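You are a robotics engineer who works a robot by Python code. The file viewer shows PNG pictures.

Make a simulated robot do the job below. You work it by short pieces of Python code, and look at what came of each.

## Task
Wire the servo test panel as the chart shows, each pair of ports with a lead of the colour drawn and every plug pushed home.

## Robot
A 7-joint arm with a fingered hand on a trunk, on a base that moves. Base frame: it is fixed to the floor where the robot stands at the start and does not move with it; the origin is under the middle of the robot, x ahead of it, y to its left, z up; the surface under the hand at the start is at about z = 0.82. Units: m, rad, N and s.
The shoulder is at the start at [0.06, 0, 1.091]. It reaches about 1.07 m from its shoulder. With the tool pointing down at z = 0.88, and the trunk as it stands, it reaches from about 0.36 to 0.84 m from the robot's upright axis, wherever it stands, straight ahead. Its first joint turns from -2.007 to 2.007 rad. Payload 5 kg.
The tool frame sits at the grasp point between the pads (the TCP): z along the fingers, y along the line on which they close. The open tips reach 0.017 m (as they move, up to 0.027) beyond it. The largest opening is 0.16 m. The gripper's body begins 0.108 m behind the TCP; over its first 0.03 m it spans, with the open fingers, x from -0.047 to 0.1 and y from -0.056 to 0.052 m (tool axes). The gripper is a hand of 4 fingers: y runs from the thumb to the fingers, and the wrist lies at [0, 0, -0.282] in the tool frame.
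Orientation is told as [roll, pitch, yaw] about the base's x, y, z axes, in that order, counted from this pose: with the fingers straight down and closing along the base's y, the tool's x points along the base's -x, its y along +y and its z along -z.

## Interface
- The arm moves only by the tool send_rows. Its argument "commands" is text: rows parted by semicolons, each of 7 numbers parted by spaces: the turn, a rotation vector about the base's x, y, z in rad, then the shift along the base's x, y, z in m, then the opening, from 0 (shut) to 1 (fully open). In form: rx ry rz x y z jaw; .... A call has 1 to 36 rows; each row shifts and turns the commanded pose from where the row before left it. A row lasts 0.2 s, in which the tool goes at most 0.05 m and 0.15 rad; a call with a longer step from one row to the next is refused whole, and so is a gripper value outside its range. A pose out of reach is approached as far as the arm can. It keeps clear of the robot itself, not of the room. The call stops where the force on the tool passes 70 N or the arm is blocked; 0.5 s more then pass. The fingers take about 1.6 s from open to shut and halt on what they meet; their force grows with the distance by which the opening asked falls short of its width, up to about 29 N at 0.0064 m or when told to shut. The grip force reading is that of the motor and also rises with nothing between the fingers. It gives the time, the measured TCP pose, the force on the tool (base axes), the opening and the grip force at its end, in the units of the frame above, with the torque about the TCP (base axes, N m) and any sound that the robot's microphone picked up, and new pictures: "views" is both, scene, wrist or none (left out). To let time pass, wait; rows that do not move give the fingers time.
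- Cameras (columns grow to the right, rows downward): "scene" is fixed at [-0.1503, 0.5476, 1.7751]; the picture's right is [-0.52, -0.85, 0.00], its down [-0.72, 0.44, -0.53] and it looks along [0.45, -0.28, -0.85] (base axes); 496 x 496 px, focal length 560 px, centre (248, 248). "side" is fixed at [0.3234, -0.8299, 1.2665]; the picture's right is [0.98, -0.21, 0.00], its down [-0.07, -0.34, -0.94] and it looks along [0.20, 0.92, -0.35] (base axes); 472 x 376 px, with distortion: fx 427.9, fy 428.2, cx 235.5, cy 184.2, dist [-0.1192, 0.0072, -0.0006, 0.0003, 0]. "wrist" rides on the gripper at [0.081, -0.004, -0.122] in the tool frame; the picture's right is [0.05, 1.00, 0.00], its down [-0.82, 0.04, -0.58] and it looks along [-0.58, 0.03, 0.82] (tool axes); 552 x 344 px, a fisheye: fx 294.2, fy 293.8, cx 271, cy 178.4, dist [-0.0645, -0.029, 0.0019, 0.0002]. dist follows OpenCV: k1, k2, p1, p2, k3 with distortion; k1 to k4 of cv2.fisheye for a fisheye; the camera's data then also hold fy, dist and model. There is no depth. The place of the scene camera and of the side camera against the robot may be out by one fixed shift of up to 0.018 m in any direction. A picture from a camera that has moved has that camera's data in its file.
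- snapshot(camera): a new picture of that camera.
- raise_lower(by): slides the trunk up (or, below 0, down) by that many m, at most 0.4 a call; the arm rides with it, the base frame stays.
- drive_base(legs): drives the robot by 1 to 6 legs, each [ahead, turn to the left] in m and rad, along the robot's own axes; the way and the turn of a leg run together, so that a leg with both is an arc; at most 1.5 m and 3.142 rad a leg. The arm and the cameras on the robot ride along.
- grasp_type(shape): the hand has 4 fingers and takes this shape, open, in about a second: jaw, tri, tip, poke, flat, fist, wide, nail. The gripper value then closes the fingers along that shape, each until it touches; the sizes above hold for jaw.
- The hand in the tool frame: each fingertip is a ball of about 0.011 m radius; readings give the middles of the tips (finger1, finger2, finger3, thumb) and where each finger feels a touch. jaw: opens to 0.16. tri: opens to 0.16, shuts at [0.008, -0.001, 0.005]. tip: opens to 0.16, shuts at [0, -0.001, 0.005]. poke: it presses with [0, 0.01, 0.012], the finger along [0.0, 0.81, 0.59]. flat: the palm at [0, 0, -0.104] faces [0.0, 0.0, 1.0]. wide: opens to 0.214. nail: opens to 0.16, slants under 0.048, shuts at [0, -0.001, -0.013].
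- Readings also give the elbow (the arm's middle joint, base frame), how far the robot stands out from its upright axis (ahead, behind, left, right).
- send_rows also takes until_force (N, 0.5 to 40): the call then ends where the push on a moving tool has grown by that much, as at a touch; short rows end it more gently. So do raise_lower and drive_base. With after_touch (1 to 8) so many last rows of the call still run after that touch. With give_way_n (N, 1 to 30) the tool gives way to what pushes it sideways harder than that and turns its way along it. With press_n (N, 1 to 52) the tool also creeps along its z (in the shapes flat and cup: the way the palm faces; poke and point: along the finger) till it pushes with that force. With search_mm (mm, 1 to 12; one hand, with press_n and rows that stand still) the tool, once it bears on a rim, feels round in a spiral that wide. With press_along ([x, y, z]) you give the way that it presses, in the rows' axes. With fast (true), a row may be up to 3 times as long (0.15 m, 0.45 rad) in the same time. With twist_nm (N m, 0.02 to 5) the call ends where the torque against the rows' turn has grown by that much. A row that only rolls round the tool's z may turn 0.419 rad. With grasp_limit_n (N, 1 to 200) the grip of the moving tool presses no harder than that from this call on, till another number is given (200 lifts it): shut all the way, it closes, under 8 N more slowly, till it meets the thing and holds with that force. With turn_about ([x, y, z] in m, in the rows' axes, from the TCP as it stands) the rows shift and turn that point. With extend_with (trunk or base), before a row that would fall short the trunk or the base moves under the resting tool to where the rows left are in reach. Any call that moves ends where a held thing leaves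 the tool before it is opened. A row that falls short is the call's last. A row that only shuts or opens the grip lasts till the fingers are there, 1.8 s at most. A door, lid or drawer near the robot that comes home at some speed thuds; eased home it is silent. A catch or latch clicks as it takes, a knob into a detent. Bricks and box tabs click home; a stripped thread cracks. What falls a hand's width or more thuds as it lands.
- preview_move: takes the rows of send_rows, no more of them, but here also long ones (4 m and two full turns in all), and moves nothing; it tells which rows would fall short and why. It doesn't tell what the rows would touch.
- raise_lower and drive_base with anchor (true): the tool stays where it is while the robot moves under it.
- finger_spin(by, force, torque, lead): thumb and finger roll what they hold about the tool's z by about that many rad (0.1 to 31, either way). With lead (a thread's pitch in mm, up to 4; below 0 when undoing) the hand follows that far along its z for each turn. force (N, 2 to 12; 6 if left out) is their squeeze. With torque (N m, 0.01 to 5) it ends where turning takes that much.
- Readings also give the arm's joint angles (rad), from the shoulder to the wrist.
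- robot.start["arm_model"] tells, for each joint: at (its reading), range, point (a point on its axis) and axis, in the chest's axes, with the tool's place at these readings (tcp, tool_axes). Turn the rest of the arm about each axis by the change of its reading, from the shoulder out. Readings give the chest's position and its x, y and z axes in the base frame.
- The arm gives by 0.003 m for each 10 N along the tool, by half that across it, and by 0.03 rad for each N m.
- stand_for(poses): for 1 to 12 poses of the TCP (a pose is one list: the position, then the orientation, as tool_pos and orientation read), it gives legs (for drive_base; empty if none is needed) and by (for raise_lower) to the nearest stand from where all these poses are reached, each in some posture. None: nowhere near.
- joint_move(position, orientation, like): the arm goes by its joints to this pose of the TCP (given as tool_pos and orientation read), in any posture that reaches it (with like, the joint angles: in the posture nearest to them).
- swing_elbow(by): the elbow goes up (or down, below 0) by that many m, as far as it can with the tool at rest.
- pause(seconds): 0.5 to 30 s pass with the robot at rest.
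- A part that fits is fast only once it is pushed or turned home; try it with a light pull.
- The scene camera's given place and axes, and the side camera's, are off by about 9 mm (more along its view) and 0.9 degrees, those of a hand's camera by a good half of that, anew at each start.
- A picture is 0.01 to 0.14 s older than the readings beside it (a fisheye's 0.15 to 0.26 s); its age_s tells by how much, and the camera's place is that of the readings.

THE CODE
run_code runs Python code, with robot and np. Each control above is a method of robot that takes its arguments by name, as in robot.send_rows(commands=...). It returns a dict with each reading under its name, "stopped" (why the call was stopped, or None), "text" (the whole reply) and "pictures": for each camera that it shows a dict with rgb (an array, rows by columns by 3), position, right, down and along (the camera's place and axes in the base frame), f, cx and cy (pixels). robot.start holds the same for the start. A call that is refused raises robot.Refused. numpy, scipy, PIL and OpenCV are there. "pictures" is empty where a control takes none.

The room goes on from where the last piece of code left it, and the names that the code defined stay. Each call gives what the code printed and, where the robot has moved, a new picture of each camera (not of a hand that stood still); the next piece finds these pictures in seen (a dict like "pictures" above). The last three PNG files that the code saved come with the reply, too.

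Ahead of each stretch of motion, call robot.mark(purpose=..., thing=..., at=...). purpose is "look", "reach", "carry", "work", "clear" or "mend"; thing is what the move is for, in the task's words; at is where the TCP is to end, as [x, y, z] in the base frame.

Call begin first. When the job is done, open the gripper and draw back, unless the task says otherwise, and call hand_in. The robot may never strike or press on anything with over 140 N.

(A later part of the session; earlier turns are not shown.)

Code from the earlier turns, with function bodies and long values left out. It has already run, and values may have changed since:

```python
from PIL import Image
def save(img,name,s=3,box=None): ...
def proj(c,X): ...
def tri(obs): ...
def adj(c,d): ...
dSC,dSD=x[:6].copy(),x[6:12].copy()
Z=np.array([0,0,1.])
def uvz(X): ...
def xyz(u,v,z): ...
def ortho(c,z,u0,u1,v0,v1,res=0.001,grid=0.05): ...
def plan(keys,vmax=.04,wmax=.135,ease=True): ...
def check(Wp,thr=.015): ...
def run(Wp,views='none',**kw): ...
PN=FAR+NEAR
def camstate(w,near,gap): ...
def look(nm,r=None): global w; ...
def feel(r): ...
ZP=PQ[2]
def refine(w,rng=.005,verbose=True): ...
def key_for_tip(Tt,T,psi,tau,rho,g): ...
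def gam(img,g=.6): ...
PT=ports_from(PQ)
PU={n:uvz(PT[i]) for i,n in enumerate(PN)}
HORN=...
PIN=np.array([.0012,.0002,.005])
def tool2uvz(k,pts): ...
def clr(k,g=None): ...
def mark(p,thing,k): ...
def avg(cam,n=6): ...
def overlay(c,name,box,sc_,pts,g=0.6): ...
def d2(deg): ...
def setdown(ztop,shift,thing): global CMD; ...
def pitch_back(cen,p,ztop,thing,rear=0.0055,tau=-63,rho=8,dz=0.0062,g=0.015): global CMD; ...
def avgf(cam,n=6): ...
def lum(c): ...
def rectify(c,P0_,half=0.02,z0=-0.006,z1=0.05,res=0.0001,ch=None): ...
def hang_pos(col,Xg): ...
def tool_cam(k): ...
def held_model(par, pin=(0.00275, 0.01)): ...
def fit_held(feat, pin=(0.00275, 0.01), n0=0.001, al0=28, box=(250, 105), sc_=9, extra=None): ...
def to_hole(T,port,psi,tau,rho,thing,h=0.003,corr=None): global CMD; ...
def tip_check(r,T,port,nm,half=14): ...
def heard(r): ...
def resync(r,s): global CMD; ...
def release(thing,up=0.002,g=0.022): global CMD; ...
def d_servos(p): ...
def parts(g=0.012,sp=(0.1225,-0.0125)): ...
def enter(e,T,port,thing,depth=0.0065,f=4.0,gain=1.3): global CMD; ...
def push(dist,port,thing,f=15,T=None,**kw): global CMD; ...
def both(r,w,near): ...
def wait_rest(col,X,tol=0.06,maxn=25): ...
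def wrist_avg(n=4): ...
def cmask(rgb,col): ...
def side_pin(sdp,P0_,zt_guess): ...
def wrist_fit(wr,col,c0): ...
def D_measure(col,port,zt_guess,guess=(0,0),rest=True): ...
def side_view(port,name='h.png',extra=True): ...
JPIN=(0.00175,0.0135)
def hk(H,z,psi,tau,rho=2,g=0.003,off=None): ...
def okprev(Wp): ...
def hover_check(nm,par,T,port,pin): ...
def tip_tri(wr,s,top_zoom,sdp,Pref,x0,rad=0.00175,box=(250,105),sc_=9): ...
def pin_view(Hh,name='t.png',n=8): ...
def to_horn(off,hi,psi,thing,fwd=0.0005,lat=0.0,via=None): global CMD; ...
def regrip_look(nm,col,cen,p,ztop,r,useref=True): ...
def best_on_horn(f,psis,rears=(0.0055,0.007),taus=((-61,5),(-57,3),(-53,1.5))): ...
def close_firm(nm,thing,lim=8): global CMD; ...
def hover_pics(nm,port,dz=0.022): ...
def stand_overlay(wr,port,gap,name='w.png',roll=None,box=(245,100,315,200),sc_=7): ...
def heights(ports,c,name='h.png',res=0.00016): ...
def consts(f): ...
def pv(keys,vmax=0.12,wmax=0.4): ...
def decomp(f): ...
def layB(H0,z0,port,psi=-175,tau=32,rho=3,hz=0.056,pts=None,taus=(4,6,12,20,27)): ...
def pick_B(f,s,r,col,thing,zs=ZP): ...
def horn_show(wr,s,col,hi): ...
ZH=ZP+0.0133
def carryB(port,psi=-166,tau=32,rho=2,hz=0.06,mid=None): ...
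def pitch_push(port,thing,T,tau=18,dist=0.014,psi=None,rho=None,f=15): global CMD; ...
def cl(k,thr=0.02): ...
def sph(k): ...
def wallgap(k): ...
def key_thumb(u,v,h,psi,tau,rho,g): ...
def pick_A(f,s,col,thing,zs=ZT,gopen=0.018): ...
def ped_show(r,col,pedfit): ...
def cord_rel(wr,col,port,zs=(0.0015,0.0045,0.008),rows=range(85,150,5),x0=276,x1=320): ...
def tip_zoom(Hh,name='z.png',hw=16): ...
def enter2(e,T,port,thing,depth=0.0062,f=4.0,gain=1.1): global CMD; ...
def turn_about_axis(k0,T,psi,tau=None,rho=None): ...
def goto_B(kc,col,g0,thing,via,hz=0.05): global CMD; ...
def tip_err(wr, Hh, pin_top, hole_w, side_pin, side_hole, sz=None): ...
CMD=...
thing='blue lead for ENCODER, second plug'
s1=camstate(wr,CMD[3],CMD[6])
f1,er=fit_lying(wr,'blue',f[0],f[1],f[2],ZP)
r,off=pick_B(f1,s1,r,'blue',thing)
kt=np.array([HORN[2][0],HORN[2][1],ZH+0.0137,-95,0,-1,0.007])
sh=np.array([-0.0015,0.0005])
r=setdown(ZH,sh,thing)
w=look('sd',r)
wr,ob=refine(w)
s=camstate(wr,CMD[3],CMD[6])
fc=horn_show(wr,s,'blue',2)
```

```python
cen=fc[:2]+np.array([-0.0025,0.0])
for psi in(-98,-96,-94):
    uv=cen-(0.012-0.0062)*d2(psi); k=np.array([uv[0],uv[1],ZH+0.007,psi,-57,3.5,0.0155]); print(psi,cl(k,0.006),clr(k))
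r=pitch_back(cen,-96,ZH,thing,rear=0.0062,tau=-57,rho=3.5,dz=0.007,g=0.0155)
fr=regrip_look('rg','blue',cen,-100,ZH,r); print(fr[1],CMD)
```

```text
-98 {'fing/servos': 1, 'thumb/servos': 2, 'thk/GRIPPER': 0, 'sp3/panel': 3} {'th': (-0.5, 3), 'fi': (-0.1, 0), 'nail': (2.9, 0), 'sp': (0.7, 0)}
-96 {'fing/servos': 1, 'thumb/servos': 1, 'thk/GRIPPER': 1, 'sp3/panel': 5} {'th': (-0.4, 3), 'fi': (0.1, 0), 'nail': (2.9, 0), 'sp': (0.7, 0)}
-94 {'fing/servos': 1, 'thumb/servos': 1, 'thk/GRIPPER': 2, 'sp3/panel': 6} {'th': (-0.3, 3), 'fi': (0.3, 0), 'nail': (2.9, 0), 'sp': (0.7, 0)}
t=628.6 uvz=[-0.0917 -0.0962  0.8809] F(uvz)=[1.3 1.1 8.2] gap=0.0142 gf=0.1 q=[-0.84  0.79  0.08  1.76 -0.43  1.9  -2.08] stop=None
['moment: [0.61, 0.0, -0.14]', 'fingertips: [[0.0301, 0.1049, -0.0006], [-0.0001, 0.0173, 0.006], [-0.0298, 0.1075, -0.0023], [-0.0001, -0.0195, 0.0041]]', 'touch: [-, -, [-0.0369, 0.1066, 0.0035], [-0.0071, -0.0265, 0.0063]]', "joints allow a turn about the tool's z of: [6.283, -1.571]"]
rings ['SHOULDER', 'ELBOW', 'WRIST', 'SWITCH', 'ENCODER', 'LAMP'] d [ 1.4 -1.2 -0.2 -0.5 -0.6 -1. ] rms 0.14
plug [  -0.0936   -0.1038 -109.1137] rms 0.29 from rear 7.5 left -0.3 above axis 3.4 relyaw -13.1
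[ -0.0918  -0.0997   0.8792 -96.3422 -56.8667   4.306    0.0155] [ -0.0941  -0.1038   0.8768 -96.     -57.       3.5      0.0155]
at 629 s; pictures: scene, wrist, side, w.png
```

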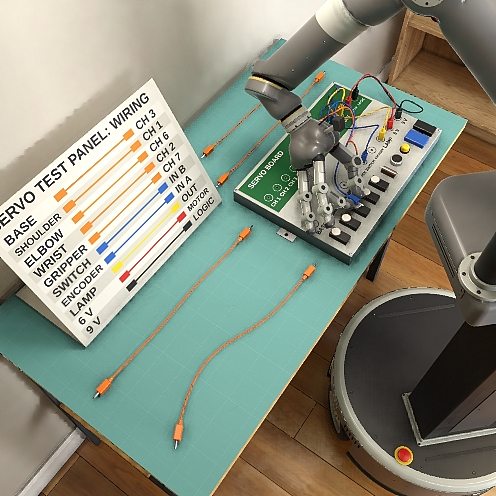

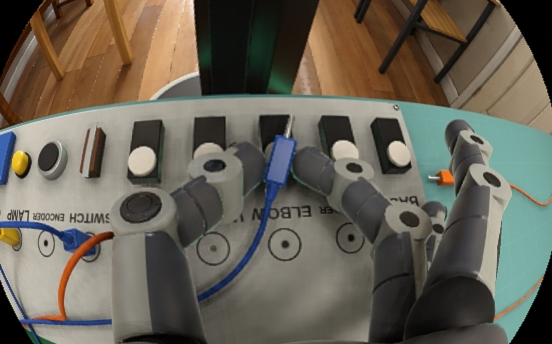

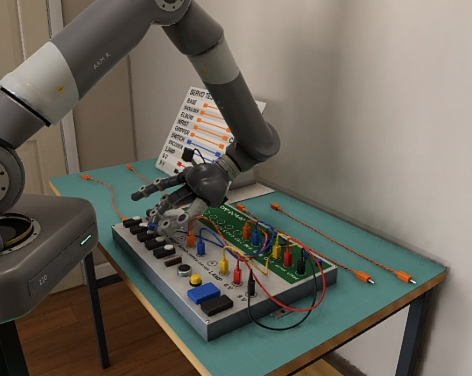

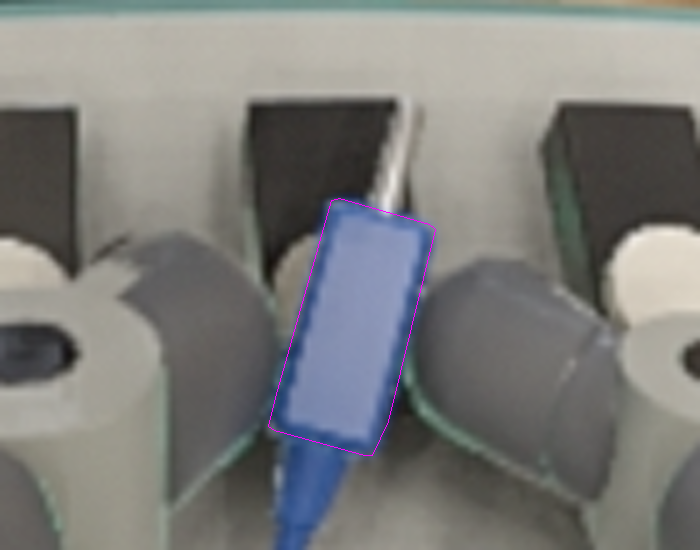

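```python
k=CMD.copy(); k[1]+=0.0015; k[5]+=0.6; k[3]-=1.5
mark('reach',thing,k)
r=run([CMD,k]); CMD=k.copy()
r,w=close_firm('cf',thing)
wr,ob=refine(w); print(camstate(wr,CMD[3],CMD[6]))
```

```text
t=629.0 uvz=[-0.0923 -0.0963  0.8806] F(uvz)=[-1.2 -0.9  6.6] gap=0.0144 gf=0.2 q=[-0.83  0.79  0.08  1.76 -0.42  1.9  -2.08] stop=None
t=630.1 uvz=[-0.0927 -0.0956  0.8778] F(uvz)=[-2.8  0.9  3. ] gap=0.0078 gf=7.4 q=[-0.83  0.79  0.08  1.76 -0.42  1.9  -2.07] stop=None
['moment: [0.22, 0.04, -0.04]', 'fingertips: [[0.0302, 0.114, -0.0069], [0.0004, 0.0134, 0.0074], [-0.0303, 0.1153, -0.0073], [-0.0004, -0.0157, 0.0034]]', 'touch: [-, [-0.0017, 0.0081, 0.0076], [-0.0376, 0.1134, -0.0027], [0.0001, -0.0065, 0.0044]]', "joints allow a turn about the tool's z of: [6.283, -1.571]"]
rings ['ELBOW', 'WRIST', 'SWITCH', 'ENCODER', 'LAMP'] d [ 2.  -1.3  0.7 -1.  -0.7 -1.9] rms 0.11
[ -0.0927  -0.0995   0.878  -97.5737 -57.1148   3.8716   0.005 ]
at 630 s; pictures: scene, wrist, side, w2.png
```

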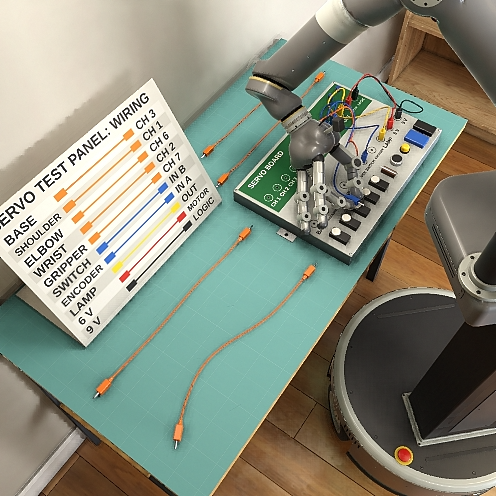

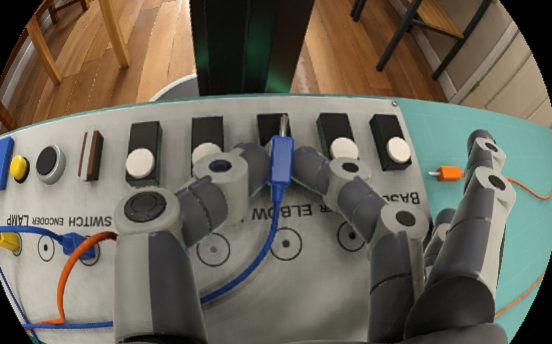

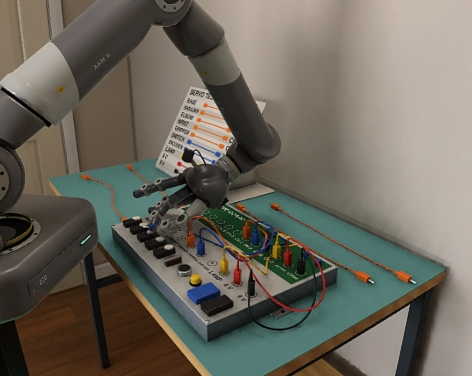

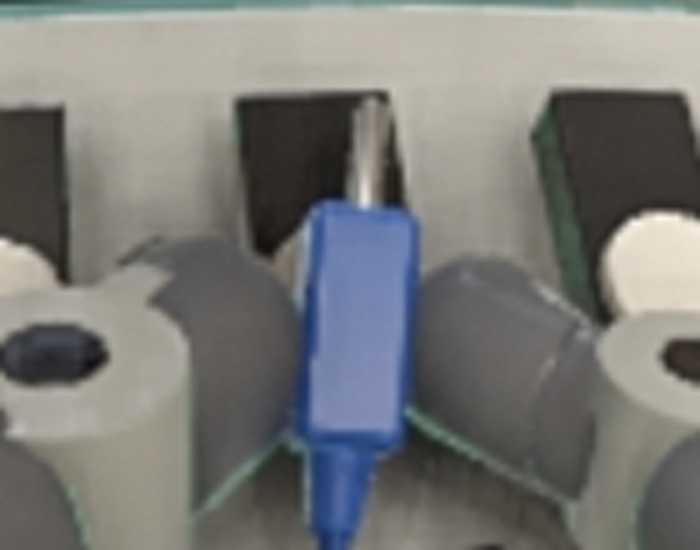

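```python
pu=PU['ENCODER']
for psi in(-120,-130,-140,-150,-160):
  for rho in (2,6):
    for tau,h,g in((30,0.030,0.005),(19,0.0185,0.005),(19,0.022,0.02)):
        k=np.array([pu[0],pu[1],ZP+h,psi,tau,rho,g]); print(psi,rho,tau,g,cl(k,0.012))
scp=adj(avg('scene',3),dSC)
save(ortho(scp,ZP+0.02,-0.1,0.25,-0.16,0.14,0.0005),'s.png',1)
sdp=adj(avg('side',4),dSD); save(gam(sdp['rgb'],0.8),'d.png',6,(160,200,340,320))
```

```text
-120 2 30 0.005 {'thumb/LAMP': 9, 'f2d/SWITCH': 2, 'sp1/panel': 9, 'sp1/GRIPPER': 10, 'sp1d/GRIPPER': -1}
-120 2 19 0.005 {'fing/panel': 9, 'thumb/panel': 8, 'thumb/LAMP': 9, 'f2d/SWITCH': -4, 'thd/LAMP': 7, 'sp1/panel': 3, 'sp1/GRIPPER': 9, 'sp1d/GRIPPER': -3}
-120 2 19 0.02 {'fing/SWITCH': 9, 'thumb/panel': 11, 'thumb/LAMP': 6, 'f2d/SWITCH': -1, 'thd/LAMP': 8}
-120 6 30 0.005 {'thumb/LAMP': 9, 'f2d/SWITCH': 4, 'sp1/GRIPPER': 11, 'sp1d/GRIPPER': 4}
-120 6 19 0.005 {'fing/panel': 10, 'thumb/panel': 7, 'thumb/LAMP': 9, 'f2d/SWITCH': -3, 'thd/ctrl': 11, 'thd/LAMP': 6, 'sp1/panel': 10, 'sp1/GRIPPER': 9, 'sp1d/GRIPPER': 0}
-120 6 19 0.02 {'fing/SWITCH': 10, 'thumb/panel': 10, 'thumb/LAMP': 6, 'f2d/SWITCH': 0, 'thd/LAMP': 7}
-130 2 30 0.005 {'thumb/LAMP': 11, 'f2d/SWITCH': 5, 'sp1/panel': 9, 'sp1d/GRIPPER': 10}
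-130 2 19 0.005 {'fing/panel': 9, 'thumb/panel': 8, 'thumb/LAMP': 11, 'f2d/SWITCH': 2, 'thd/ctrl': 11, 'sp1/panel': 3, 'sp1d/GRIPPER': 10}
-130 2 19 0.02 {'thumb/panel': 11, 'thumb/LAMP': 9, 'f2d/SWITCH': 4}
-130 6 30 0.005 {'thumb/LAMP': 11, 'f2d/SWITCH': 6}
-130 6 19 0.005 {'fing/panel': 10, 'thumb/panel': 7, 'thumb/LAMP': 11, 'f2d/SWITCH': 2, 'thd/ctrl': 9, 'thd/LAMP': 12, 'sp1/panel': 10, 'sp1d/GRIPPER': 11}
-130 6 19 0.02 {'thumb/panel': 10, 'thumb/LAMP': 9, 'f2d/SWITCH': 5, 'thd/ctrl': 10}
-140 2 30 0.005 {'f2d/SWITCH': 9, 'sp1/panel': 9}
-140 2 19 0.005 {'fing/panel': 9, 'thumb/panel': 8, 'f2d/SWITCH': 8, 'thd/ctrl': 10, 'sp1/panel': 3, 'sp3/CH7': 6}
-140 2 19 0.02 {'thumb/panel': 11, 'f2d/SWITCH': 10, 'thd/ctrl': 12, 'sp3/CH7': 10}
-140 6 30 0.005 {'f2d/SWITCH': 10}
-140 6 19 0.005 {'fing/panel': 10, 'thumb/panel': 7, 'f2d/SWITCH': 8, 'thd/ctrl': 7, 'sp1/panel': 10, 'sp3/CH7': 8}
-140 6 19 0.02 {'thumb/panel': 10, 'f2d/SWITCH': 10, 'thd/ctrl': 9}
-150 2 30 0.005 {'sp1/panel': 9, 'sp3/INA': 10}
-150 2 19 0.005 {'fing/panel': 9, 'thumb/panel': 8, 'thd/ctrl': 9, 'sp1/panel': 3, 'sp3/CH7': 11, 'sp3/INA': 1}
-150 2 19 0.02 {'thumb/panel': 11, 'thumb/ctrl': 10, 'thd/ctrl': 11, 'sp3/CH7': 8}
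-150 6 30 0.005 {}
-150 6 19 0.005 {'fing/panel': 10, 'thumb/panel': 7, 'thd/ctrl': 6, 'sp1/panel': 10, 'sp3/INA': 3}
-150 6 19 0.02 {'thumb/panel': 10, 'thumb/ctrl': 10, 'thd/ctrl': 8}
-160 2 30 0.005 {'sp1/panel': 9, 'sp3/INA': 8}
-160 2 19 0.005 {'fing/panel': 9, 'thumb/panel': 8, 'thd/ctrl': 8, 'sp1/panel': 3, 'sp3/INB': 10, 'sp3/INA': -1}
-160 2 19 0.02 {'thumb/panel': 11, 'thumb/ctrl': 8, 'thd/ctrl': 11, 'sp1/CH7': 10, 'sp3/INA': 9}
-160 6 30 0.005 {}
-160 6 19 0.005 {'fing/panel': 10, 'thumb/panel': 7, 'thd/ctrl': 6, 'sp1/panel': 10, 'sp3/INB': 11, 'sp3/INA': 1}
-160 6 19 0.02 {'thumb/panel': 10, 'thumb/ctrl': 8, 'thd/ctrl': 8, 'sp1/CH7': 12}
at 630 s; pictures: s.png, d.png
```

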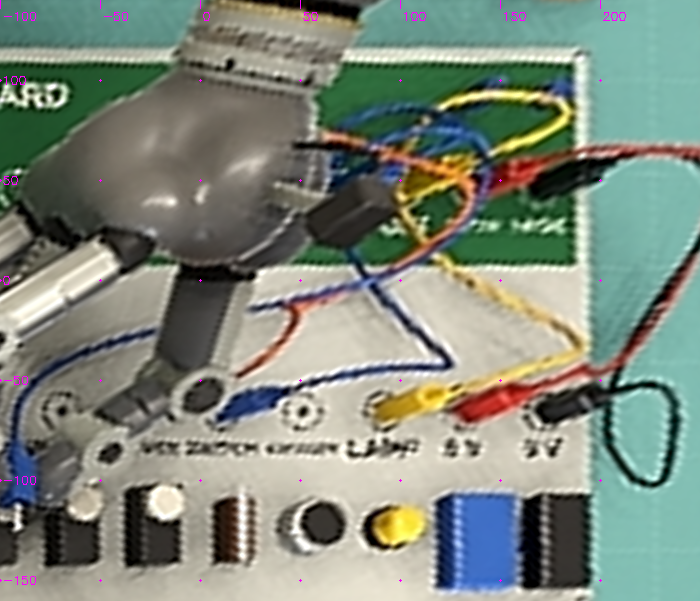

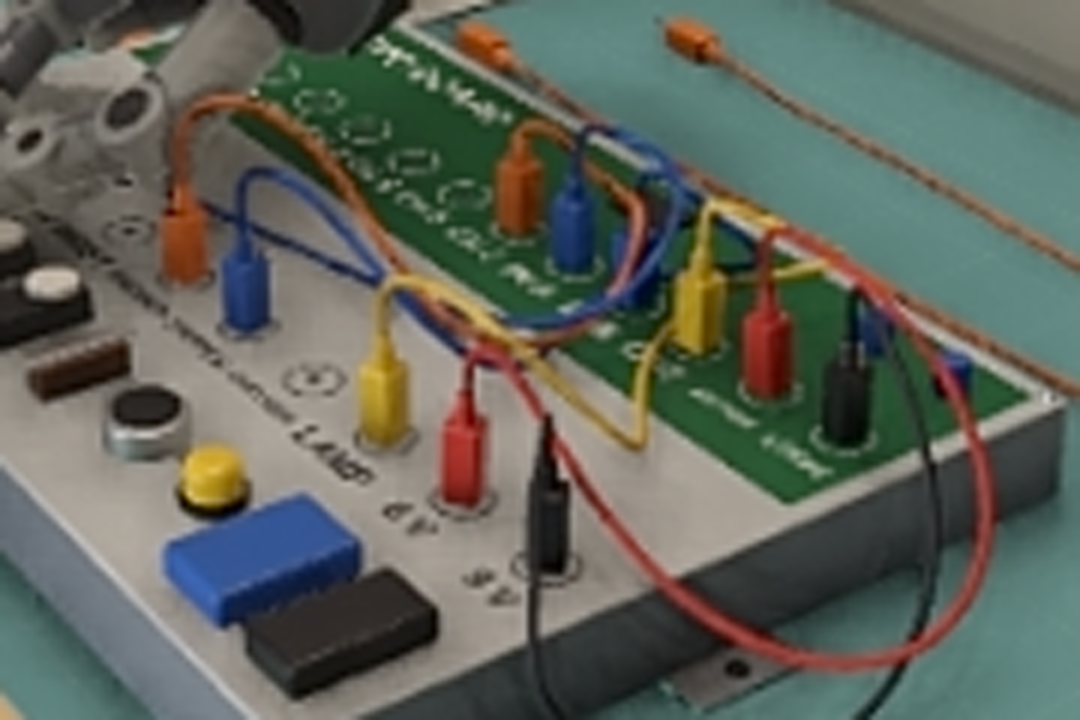

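```python
def curve_tri(ca,pa,cb,pb):
    # pa,pb polylines (px); for each pa point find best matching point on pb
    pb=np.array(pb,float); t=np.linspace(0,len(pb)-1,200); B=np.c_[np.interp(t,range(len(pb)),pb[:,0]),np.interp(t,range(len(pb)),pb[:,1])]
    for p in pa:
        es=[];Xs=[]
        for q in B:
            X=tri([(ca,np.array(p,float)),(cb,q)]); es.append(np.linalg.norm(proj(ca,X)[0]-p)+np.linalg.norm(proj(cb,X)[0]-q)); Xs.append(uvz(X))
        es=np.array(es); idx=[i for i in range(200) if es[i]<1.2 and es[i]==es[max(0,i-6):i+7].min()]
        print(np.round(p,1),[(np.round((Xs[i]-[0,0,ZP])*1000).tolist(),round(es[i],1)) for i in idx])
sdz=lambda x,y:(160+x/6-0.5,200+y/6-0.5)
orth=lambda x,y:proj(scp,xyz(-0.1+x*0.0005,0.14-y*0.0005,ZP+0.02))[0]
pa=[sdz(*p) for p in[(245,200),(265,172),(290,180),(310,195),(340,230),(375,275),(420,320),(460,350),(500,365)]]
pb=[orth(*p) for p in[(262,400),(285,393),(310,385),(350,375),(400,368),(450,365),(420,335),(385,298),(352,255)]]
curve_tri(sdp,pa,scp,pb)
print()
pa=[sdz(*p) for p in[(183,130),(205,103),(250,102),(300,135),(340,185),(380,240),(430,300),(480,340)]]
pb=[orth(*p) for p in[(235,378),(270,355),(290,330),(297,310),(330,297),(380,275),(430,245),(465,210)]]
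curve_tri(sdp,pa,scp,pb)
```

```text
[200.3 232.8] [([31.0, -60.0, 48.0], np.float64(0.1))]
[203.7 228.2] [([42.0, -59.0, 62.0], np.float64(0.1))]
[207.8 229.5] [([55.0, -58.0, 64.0], np.float64(0.0))]
[211.2 232. ] [([65.0, -57.0, 63.0], np.float64(0.0))]
[216.2 237.8] [([78.0, -54.0, 55.0], np.float64(0.0))]
[222.  245.3] [([92.0, -51.0, 45.0], np.float64(0.1))]
[229.5 252.8] [([108.0, -46.0, 35.0], np.float64(0.1))]
[236.2 257.8] [([112.0, -33.0, 23.0], np.float64(0.1))]
[242.8 260.3] [([111.0, -18.0, 12.0], np.float64(0.1))]

[190.  221.2] [([-12.0, -59.0, 55.0], np.float64(0.1))]
[193.7 216.7] [([-7.0, -53.0, 66.0], np.float64(0.0))]
[201.2 216.5] [([2.0, -41.0, 66.0], np.float64(0.0))]
[209.5 222. ] [([15.0, -30.0, 56.0], np.float64(0.0))]
[216.2 230.3] [([29.0, -23.0, 42.0], np.float64(0.0))]
[222.8 239.5] [([43.0, -17.0, 26.0], np.float64(0.1))]
[231.2 249.5] [([61.0, -10.0, 10.0], np.float64(0.0))]
[239.5 256.2] [([80.0, -3.0, 1.0], np.float64(0.0))]
at 630 s; pictures: none, as the robot has not moved
```

```python
g=CMD[6]; pu=PU['ENCODER']
k1=CMD.copy(); k1[2]+=0.022; k1[:2]-=0.002*d2(CMD[3])
K=lambda u,v,h,psi,tau,rho=3:np.array([u,v,ZP+h,psi,tau,rho,g])
ks=[CMD.copy(),k1,K(-0.05,-0.095,0.115,-112,-34),K(0.035,-0.085,0.175,-136,-2),K(0.082,-0.092,0.135,-150,22),K(0.087,-0.098,0.078,-150,30),K(0.083,-0.088,0.054,-147,31),K(pu[0],pu[1]-0.001,0.051,-140,31,4)]
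Wp=plan(ks,vmax=0.022,wmax=0.13); check(Wp); print(okprev(Wp))
mark('carry',thing,ks[-1])
r=run(list(Wp)+[ks[-1]]*2,views='wrist'); CMD=ks[-1].copy(); feel(r)
w,wr,s,sdp=hover_pics('hvE','ENCODER')
save(gam(np.clip(sdp['rgb'],0,255).astype(np.uint8),0.8),'d.png',6,(160,180,340,320))
```

```text
rows 22 tight: {'fing/panel': (10, 0), 'fing/servos': (0, 0), 'thumb/panel': (8, 0), 'thumb/servos': (0, 0), 'f2d/servos': (14, 0), 'thd/servos': (10, 0), 'thk/GRIPPER': (0, 0), 'sp3/panel': (-9, 0), 'sp3d/panel': (4, 0)}
would fall short: row 17, 18, 19 (row 17: joint 2, 4 at its end (1 is at the shoulder); short by 0.023 m and 0.052 rad; the last pose is in reach with the trunk moved by -0.1 m; with extend_with the robot looks for a place from which the rows are in reach)
False
t=634.0 uvz=[ 0.0835 -0.0926  0.9887] F(uvz)=[ 0.6  0.1 -0.5] gap=0.0066 gf=3.6 q=[-0.58 -0.27  0.24  2.56 -0.67  0.77 -0.34] stop=None
['moment: [-0.02, 0.02, -0.01]', 'fingertips: [[0.0294, 0.0949, 0.004], [0.0004, 0.0134, 0.0074], [-0.0299, 0.0951, 0.0043], [-0.0004, -0.0166, 0.0046]]', 'touch: [-, [0.0007, 0.0062, 0.0067], -, [-0.0017, -0.0058, 0.0046]]', "joints allow a turn about the tool's z of: [1.571, -2.793]"]
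rings ['CH3', 'CH4', 'CH5', 'CH6', 'CH7', 'INA', 'ENCODER', 'LAMP', '6V'] d [ 0.9 -0.   1.3  1.3 -0.  -1.7] rms 0.09
[   0.0849   -0.0903    0.9844 -150.4809   23.8738    2.4598    0.005 ] [   0.0841   -0.0918    0.9837 -150.4674   23.8546    2.2535    0.0066]
side axis [0.52 0.86] centre col 740 12.5 px/mm; z=0 at row 735
at 634 s; pictures: scene, wrist, side, w.png, d.png
```

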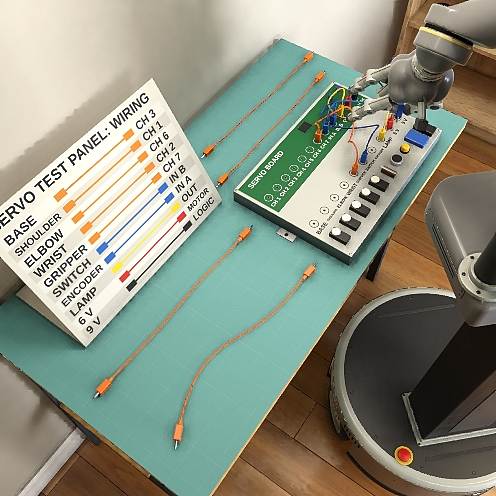

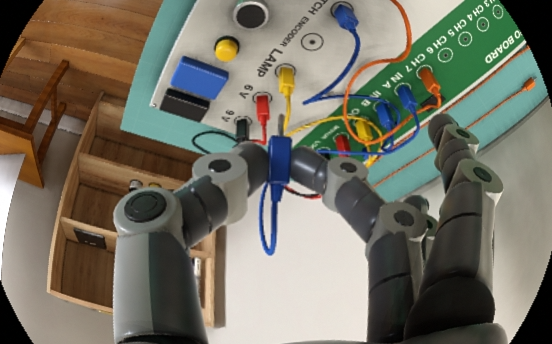

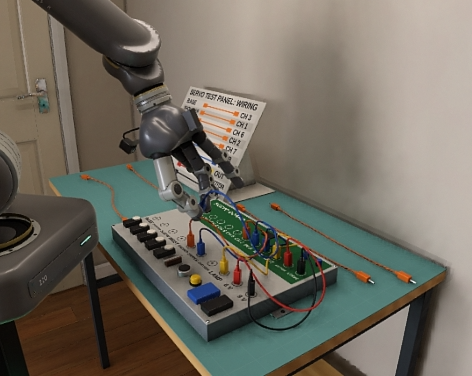

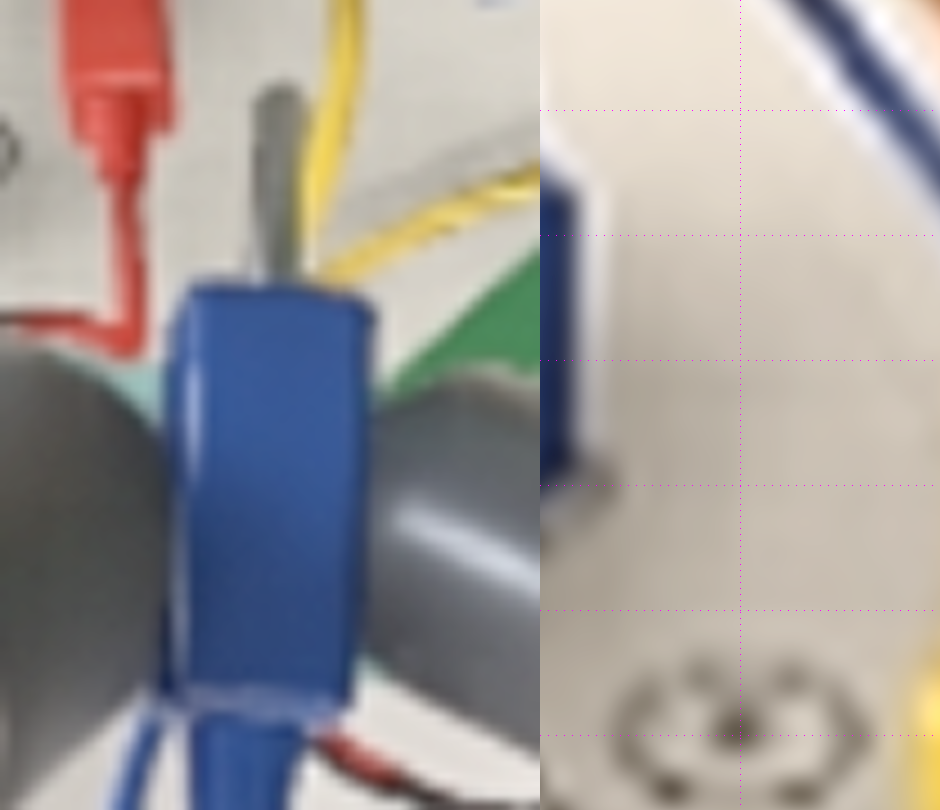

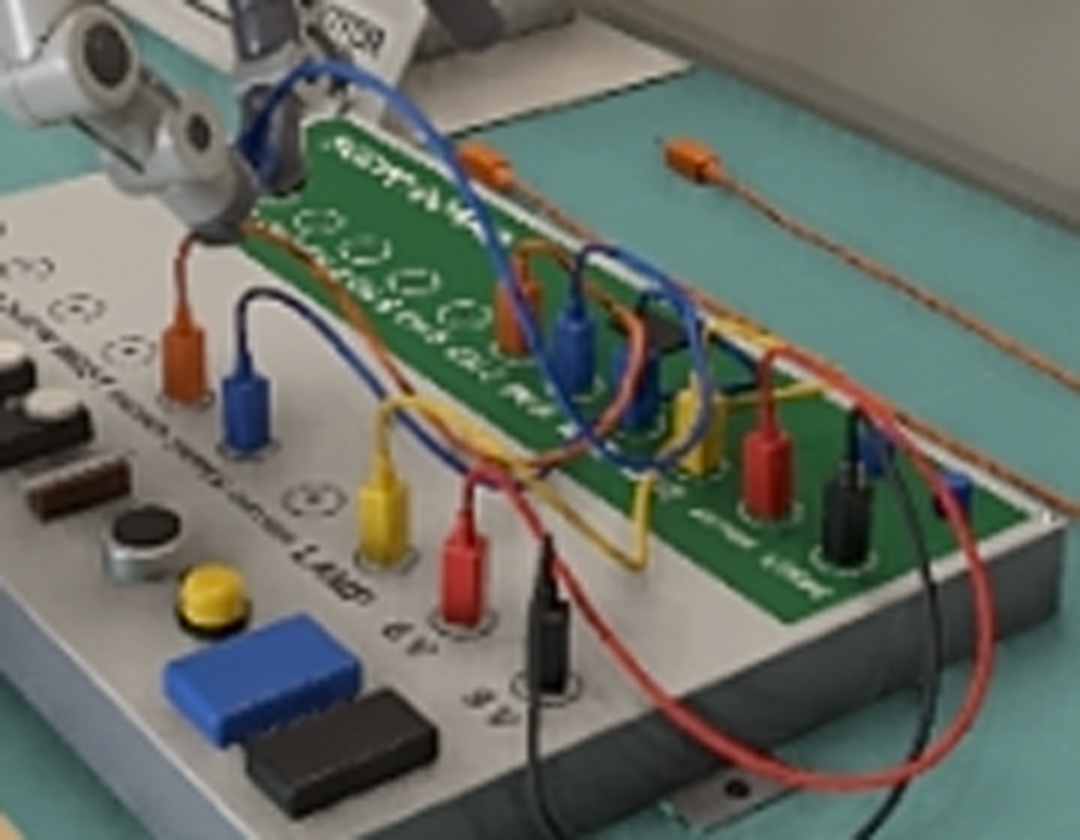

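```python
CMD=Wp[16].copy()
par,Tf=fit_held(dict(tip=(279,82),fl=(197,292),fr=(372,302),rl=(190,692),rr=(350,700)),pin=JPIN,n0=0.003,al0=35)
print(JPIN)
scp=adj(avg('scene',4),dSC); sdp=adj(avg('side',6),dSD)
c3,Rm,b_,rl,pn,cor=held_model(par,JPIN)
X=np.array([xyz(*p) for p in tool2uvz(s,np.vstack([cor,[Tf+PIN]]))])
q=proj(sdp,X.mean(0))[0].astype(int); overlay(sdp,'d.png',(q[0]-25,q[1]-25,q[0]+25,q[1]+25),14,X,0.7)
q=proj(scp,X.mean(0))[0].astype(int); overlay(scp,'s.png',(q[0]-25,q[1]-25,q[0]+25,q[1]+25),14,X,0.7)
ks=[CMD.copy(),K(0.082,-0.092,0.095,-164,30),K(0.080,-0.092,0.066,-170,34),K(0.076,-0.082,0.053,-168,35),K(pu[0],pu[1]-0.001,0.050,-161,35,5)]
Wp2=plan(ks,vmax=0.016,wmax=0.1); check(Wp2); print(okprev(Wp2))
```

```text
par [ 0.2  0.1  4.5 57.5  0.5  8.4] sd [0.3 0.2 0.6 1.3 0.4 2.2] tip [0.0218 0.0003 0.0182] res [ 0.5 -0.9  0.  -0.4  1.9  0.4 -3.3 -0.   2.8 -0.5  0.6  3.7  1.1]
(0.00175, 0.0135)
rows 9 tight: {}
every row is in reach
True
at 634 s; pictures: scene, wrist, side, d.png, s.png
```

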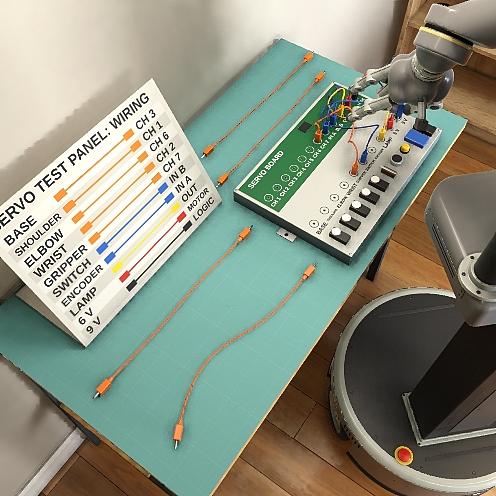

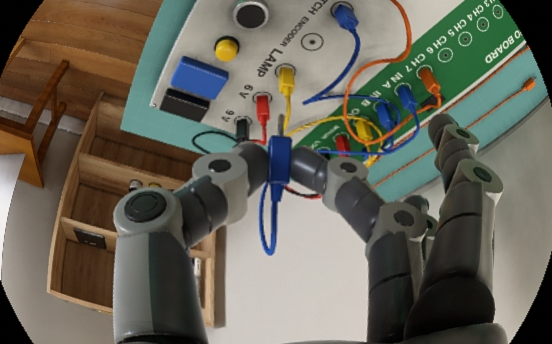

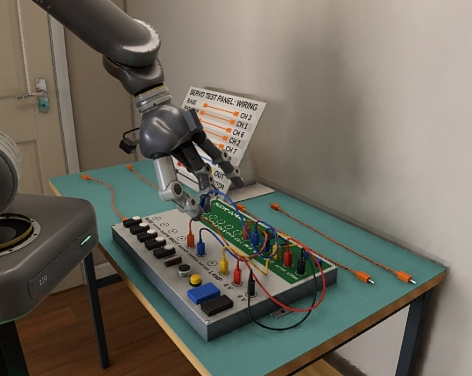

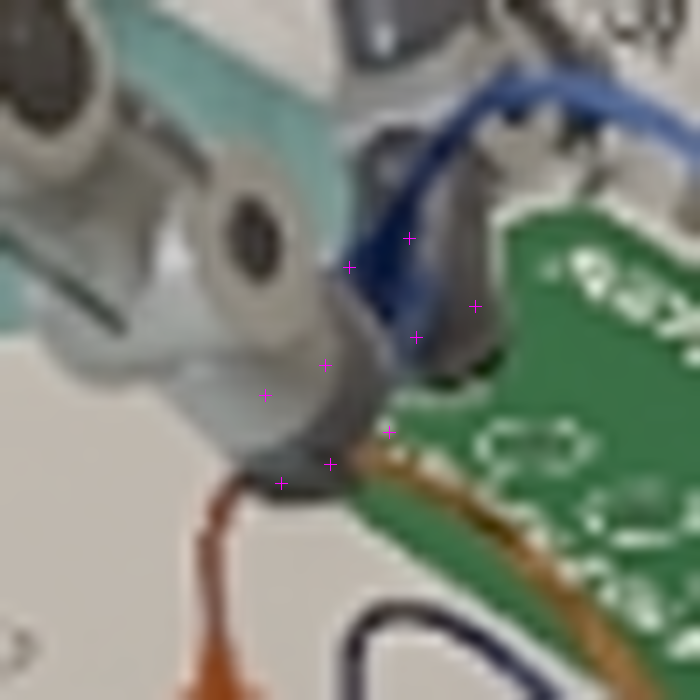

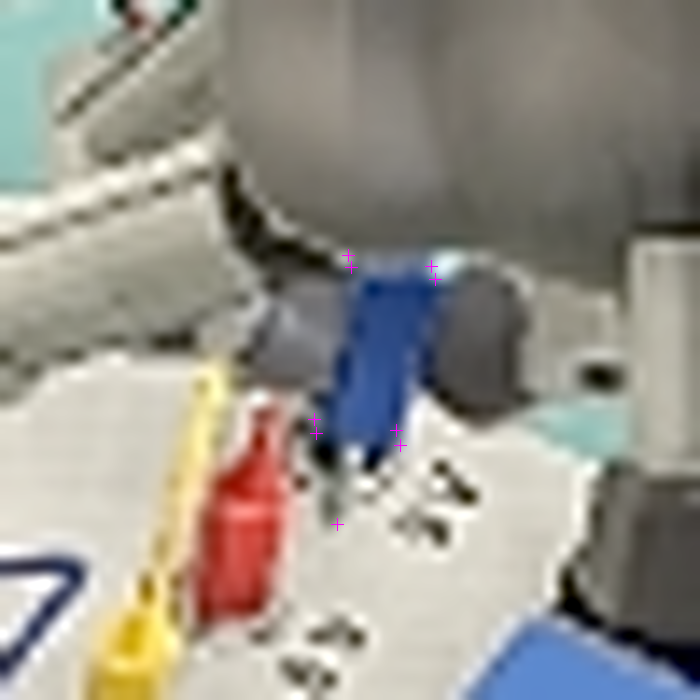

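```python
hv=pu[:2]-0.004*d2(-162)
ks=[CMD.copy(),K(0.082,-0.092,0.098,-164,27),K(0.080,-0.092,0.066,-171,31),K(0.078,-0.080,0.052,-168,37,4),K(hv[0],hv[1],0.047,-162,42,5)]
Wp2=plan(ks,vmax=0.014,wmax=0.09); check(Wp2); ok=okprev(Wp2); print(ok)
if ok:
    mark('carry',thing,ks[-1])
    r=run(list(Wp2)+[ks[-1]]*2,views='wrist'); CMD=ks[-1].copy(); feel(r); print(CMD)
    w,wr,s,sdp=hover_pics('hvE','ENCODER')
    save(gam(np.clip(sdp['rgb'],0,255).astype(np.uint8),0.8),'d.png',6,(160,180,340,320))
```

```text
rows 10 tight: {'sp1/CH7': (11, 10)}
every row is in reach
True
t=637.1 uvz=[ 0.0735 -0.0573  0.9085] F(uvz)=[-0.2 -0.6 -0.1] gap=0.0069 gf=2.4 q=[-0.66  0.21  0.5   2.55 -1.54  1.03  0.88] stop=None
['moment: [0.02, -0.01, 0.0]', 'fingertips: [[0.0297, 0.1072, -0.0023], [0.0004, 0.0134, 0.0074], [-0.03, 0.1081, -0.0022], [-0.0004, -0.0166, 0.0046]]', 'touch: [-, [0.0014, 0.0052, 0.0076], -, [-0.0008, -0.0063, 0.0039]]', "joints allow a turn about the tool's z of: [2.094, -3.84]"]
[   0.0731   -0.0585    0.9035 -162.       42.        5.        0.005 ]
rings ['CH5', 'CH6', 'CH7', 'INA', 'SWITCH', 'ENCODER', 'LAMP'] d [-1.3 -0.4  1.3  2.3 -0.7  1.9] rms 0.09
[   0.0755   -0.0552    0.905  -162.2571   41.4283    4.9961    0.005 ] [   0.0757   -0.056     0.904  -162.415    41.5494    4.8544    0.0069]
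side axis [0.52 0.86] centre col 740 12.5 px/mm; z=0 at row 735
at 637 s; pictures: scene, wrist, side, w.png, d.png
```

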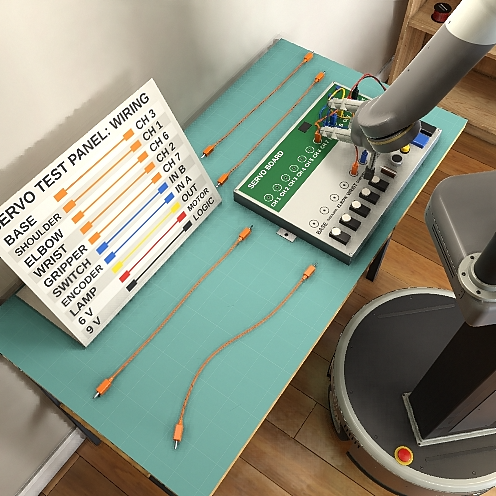

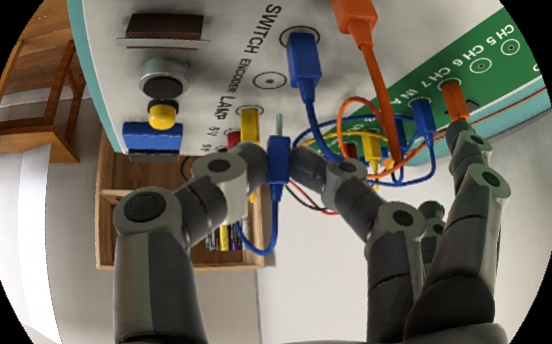

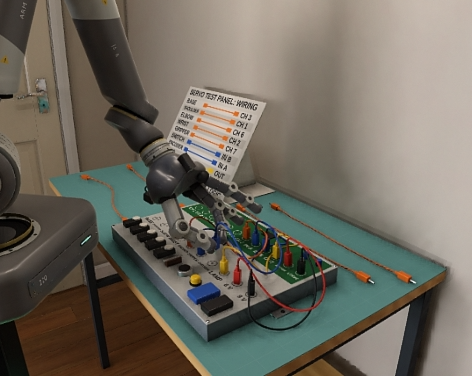

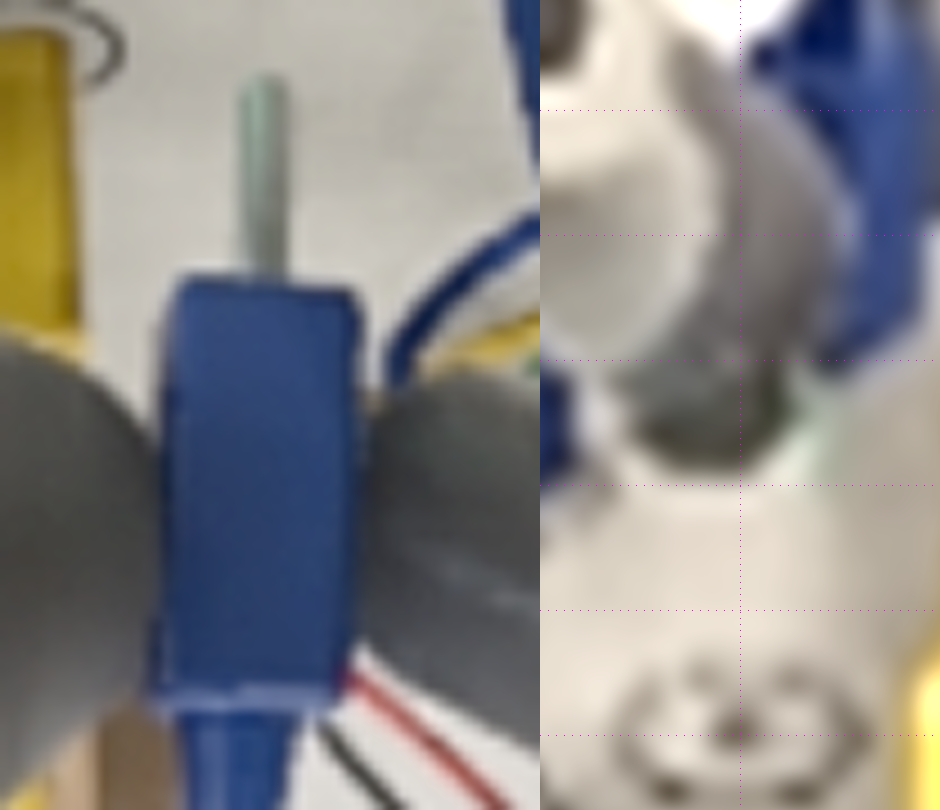

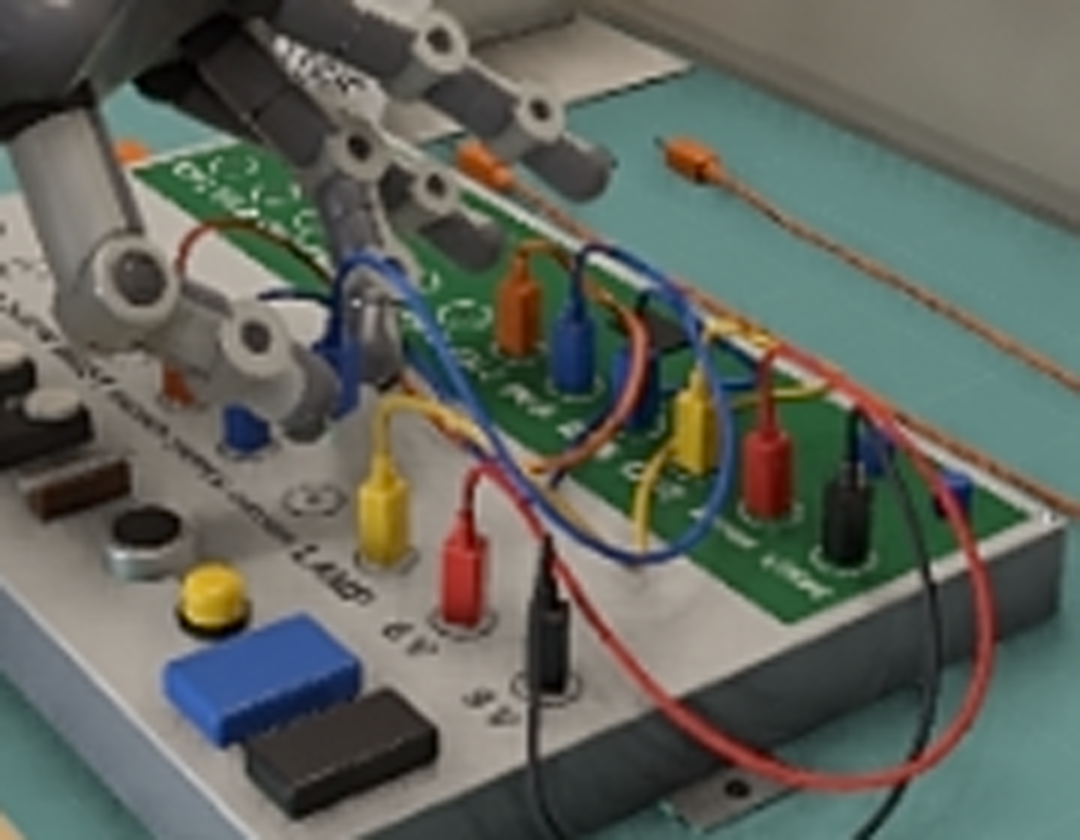

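```python
par,Tf=fit_held(dict(tip=(263,73),fl=(184,281),fr=(360,292),rl=(166,692),rr=(343,695)),pin=JPIN,n0=0.003,al0=45)
Hh=PT[PN.index('ENCODER')]
sd=adj(avgf('side',14),dSD)
Y,xs,zs,e_=rectify(sd,Hh,half=0.02,z0=0.005,z1=0.065,res=0.00008)
Y=np.clip((Y-np.percentile(Y,1))/(np.percentile(Y,99)-np.percentile(Y,1)),0,1)
im=(Y*255).astype(np.uint8).copy(); im[::6,len(xs)//2]=(255,0,255)
for zz in np.arange(0.01,0.062,0.01): im[np.argmin(abs(zs-zz)),::8]=(255,0,255)
Image.fromarray(im).save('d.png'); print(len(xs)//2, np.argmin(abs(zs-0.02)))
for x0 in(0.003,0.004,0.005,0.006): T=tip_tri(wr,s,(263,73),sd,Hh+0.02*Z,x0)
```

```text
par [ 1.4 -0.9  3.2 57.5  0.3  8.4] sd [0.3 0.2 0.6 1.3 0.4 2.2] tip [ 0.0229 -0.0008  0.0169] res [ 0.1 -0.5 -0.9  0.6  1.4  1.  -0.9 -1.4  1.1 -0.2 -0.9  2.1  1.1]
250 563
tip [ 0.0688 -0.0559  0.8777] rel ref [-0.5  3.8  1.2] T [ 0.0231 -0.0009  0.0161] len 28.2 ang 55.1
tip [ 0.0699 -0.0554  0.8771] rel ref [0.6 4.3 0.7] T [ 0.0226 -0.0009  0.0173] len 28.5 ang 52.4
tip [ 0.071  -0.0549  0.8766] rel ref [1.7 4.8 0.1] T [ 0.022  -0.0008  0.0186] len 28.8 ang 49.8
tip [ 0.0721 -0.0544  0.876 ] rel ref [ 2.8  5.3 -0.5] T [ 0.0215 -0.0007  0.0198] len 29.3 ang 47.3
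at 637 s; pictures: d.png
```

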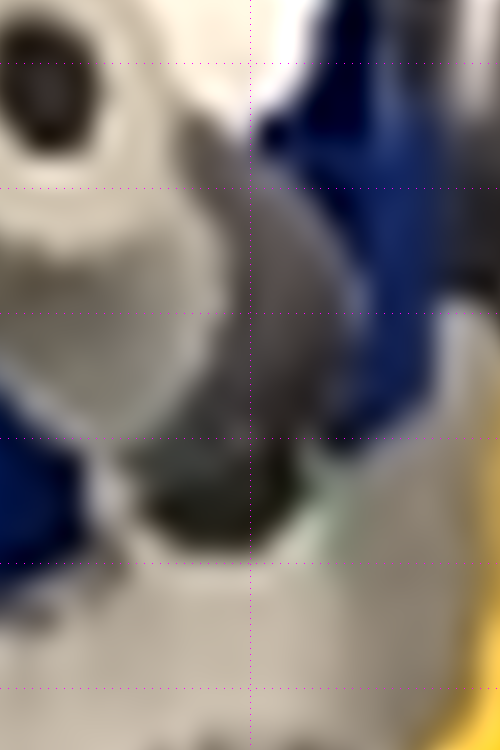

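```python
T=tip_tri(wr,s,(263,73),sd,Hh+0.02*Z,0.0063)
kk=key_for_tip(T,Hh+0.003*Z,-164,42,5,CMD[6]); corr=np.array([-0.002,-0.002,-0.0005]); kk[:3]+=corr
k2=kk.copy(); k2[2]-=0.009
print(cl(kk,0.012),cl(k2,0.012)); ok=okprev(plan([CMD,kk,k2],vmax=0.012,wmax=0.1))
if ok:
    r=to_hole(T,'ENCODER',-164,42,5,thing,corr=corr); feel(r)
    w,wr,s,E=tip_check(r,T,'ENCODER','tcE'); tip_zoom(Hh)
```

```text
tip [ 0.0725 -0.0543  0.8758] rel ref [ 3.2  5.4 -0.7] T [ 0.0213 -0.0007  0.0202] len 29.4 ang 46.6
{'thumb/ctrl': 12, 'sp1/panel': 11} {'thumb/panel': 12, 'thumb/ctrl': 9, 'thd/ctrl': 5, 'sp1/panel': 2}
every row is in reach
t=638.4 uvz=[ 0.0686 -0.0613  0.8933] F(uvz)=[-0.9 -0.1  2.8] gap=0.0065 gf=5.4 q=[-0.69  0.28  0.5   2.54 -1.57  1.08  0.96] stop=None
['moment: [0.19, -0.17, 0.09]', 'fingertips: [[0.0297, 0.1072, -0.0023], [0.0004, 0.0134, 0.0074], [-0.0305, 0.1069, -0.0022], [-0.0004, -0.0166, 0.0046]]', 'touch: [[0.0279, 0.1181, 0.0033], [0.0007, 0.0056, 0.0063], -, [-0.001, -0.0073, 0.0045]]', "joints allow a turn about the tool's z of: [1.92, -3.84]"]
rings ['CH5', 'CH6', 'CH7', 'SWITCH', 'ENCODER', 'LAMP'] d [-0.5 -1.5 -0.  -0.3 -1.3  1.1] rms 0.11
state [   0.072    -0.0605    0.8895 -164.3147   41.8822    4.9683    0.005 ] tip err mm [-0.1  0.4  3.8]
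hole px [304 192] side axis [0.52 0.86] 18 px/mm centre col 864
at 639 s; pictures: scene, wrist, side, t.png, z.png
```

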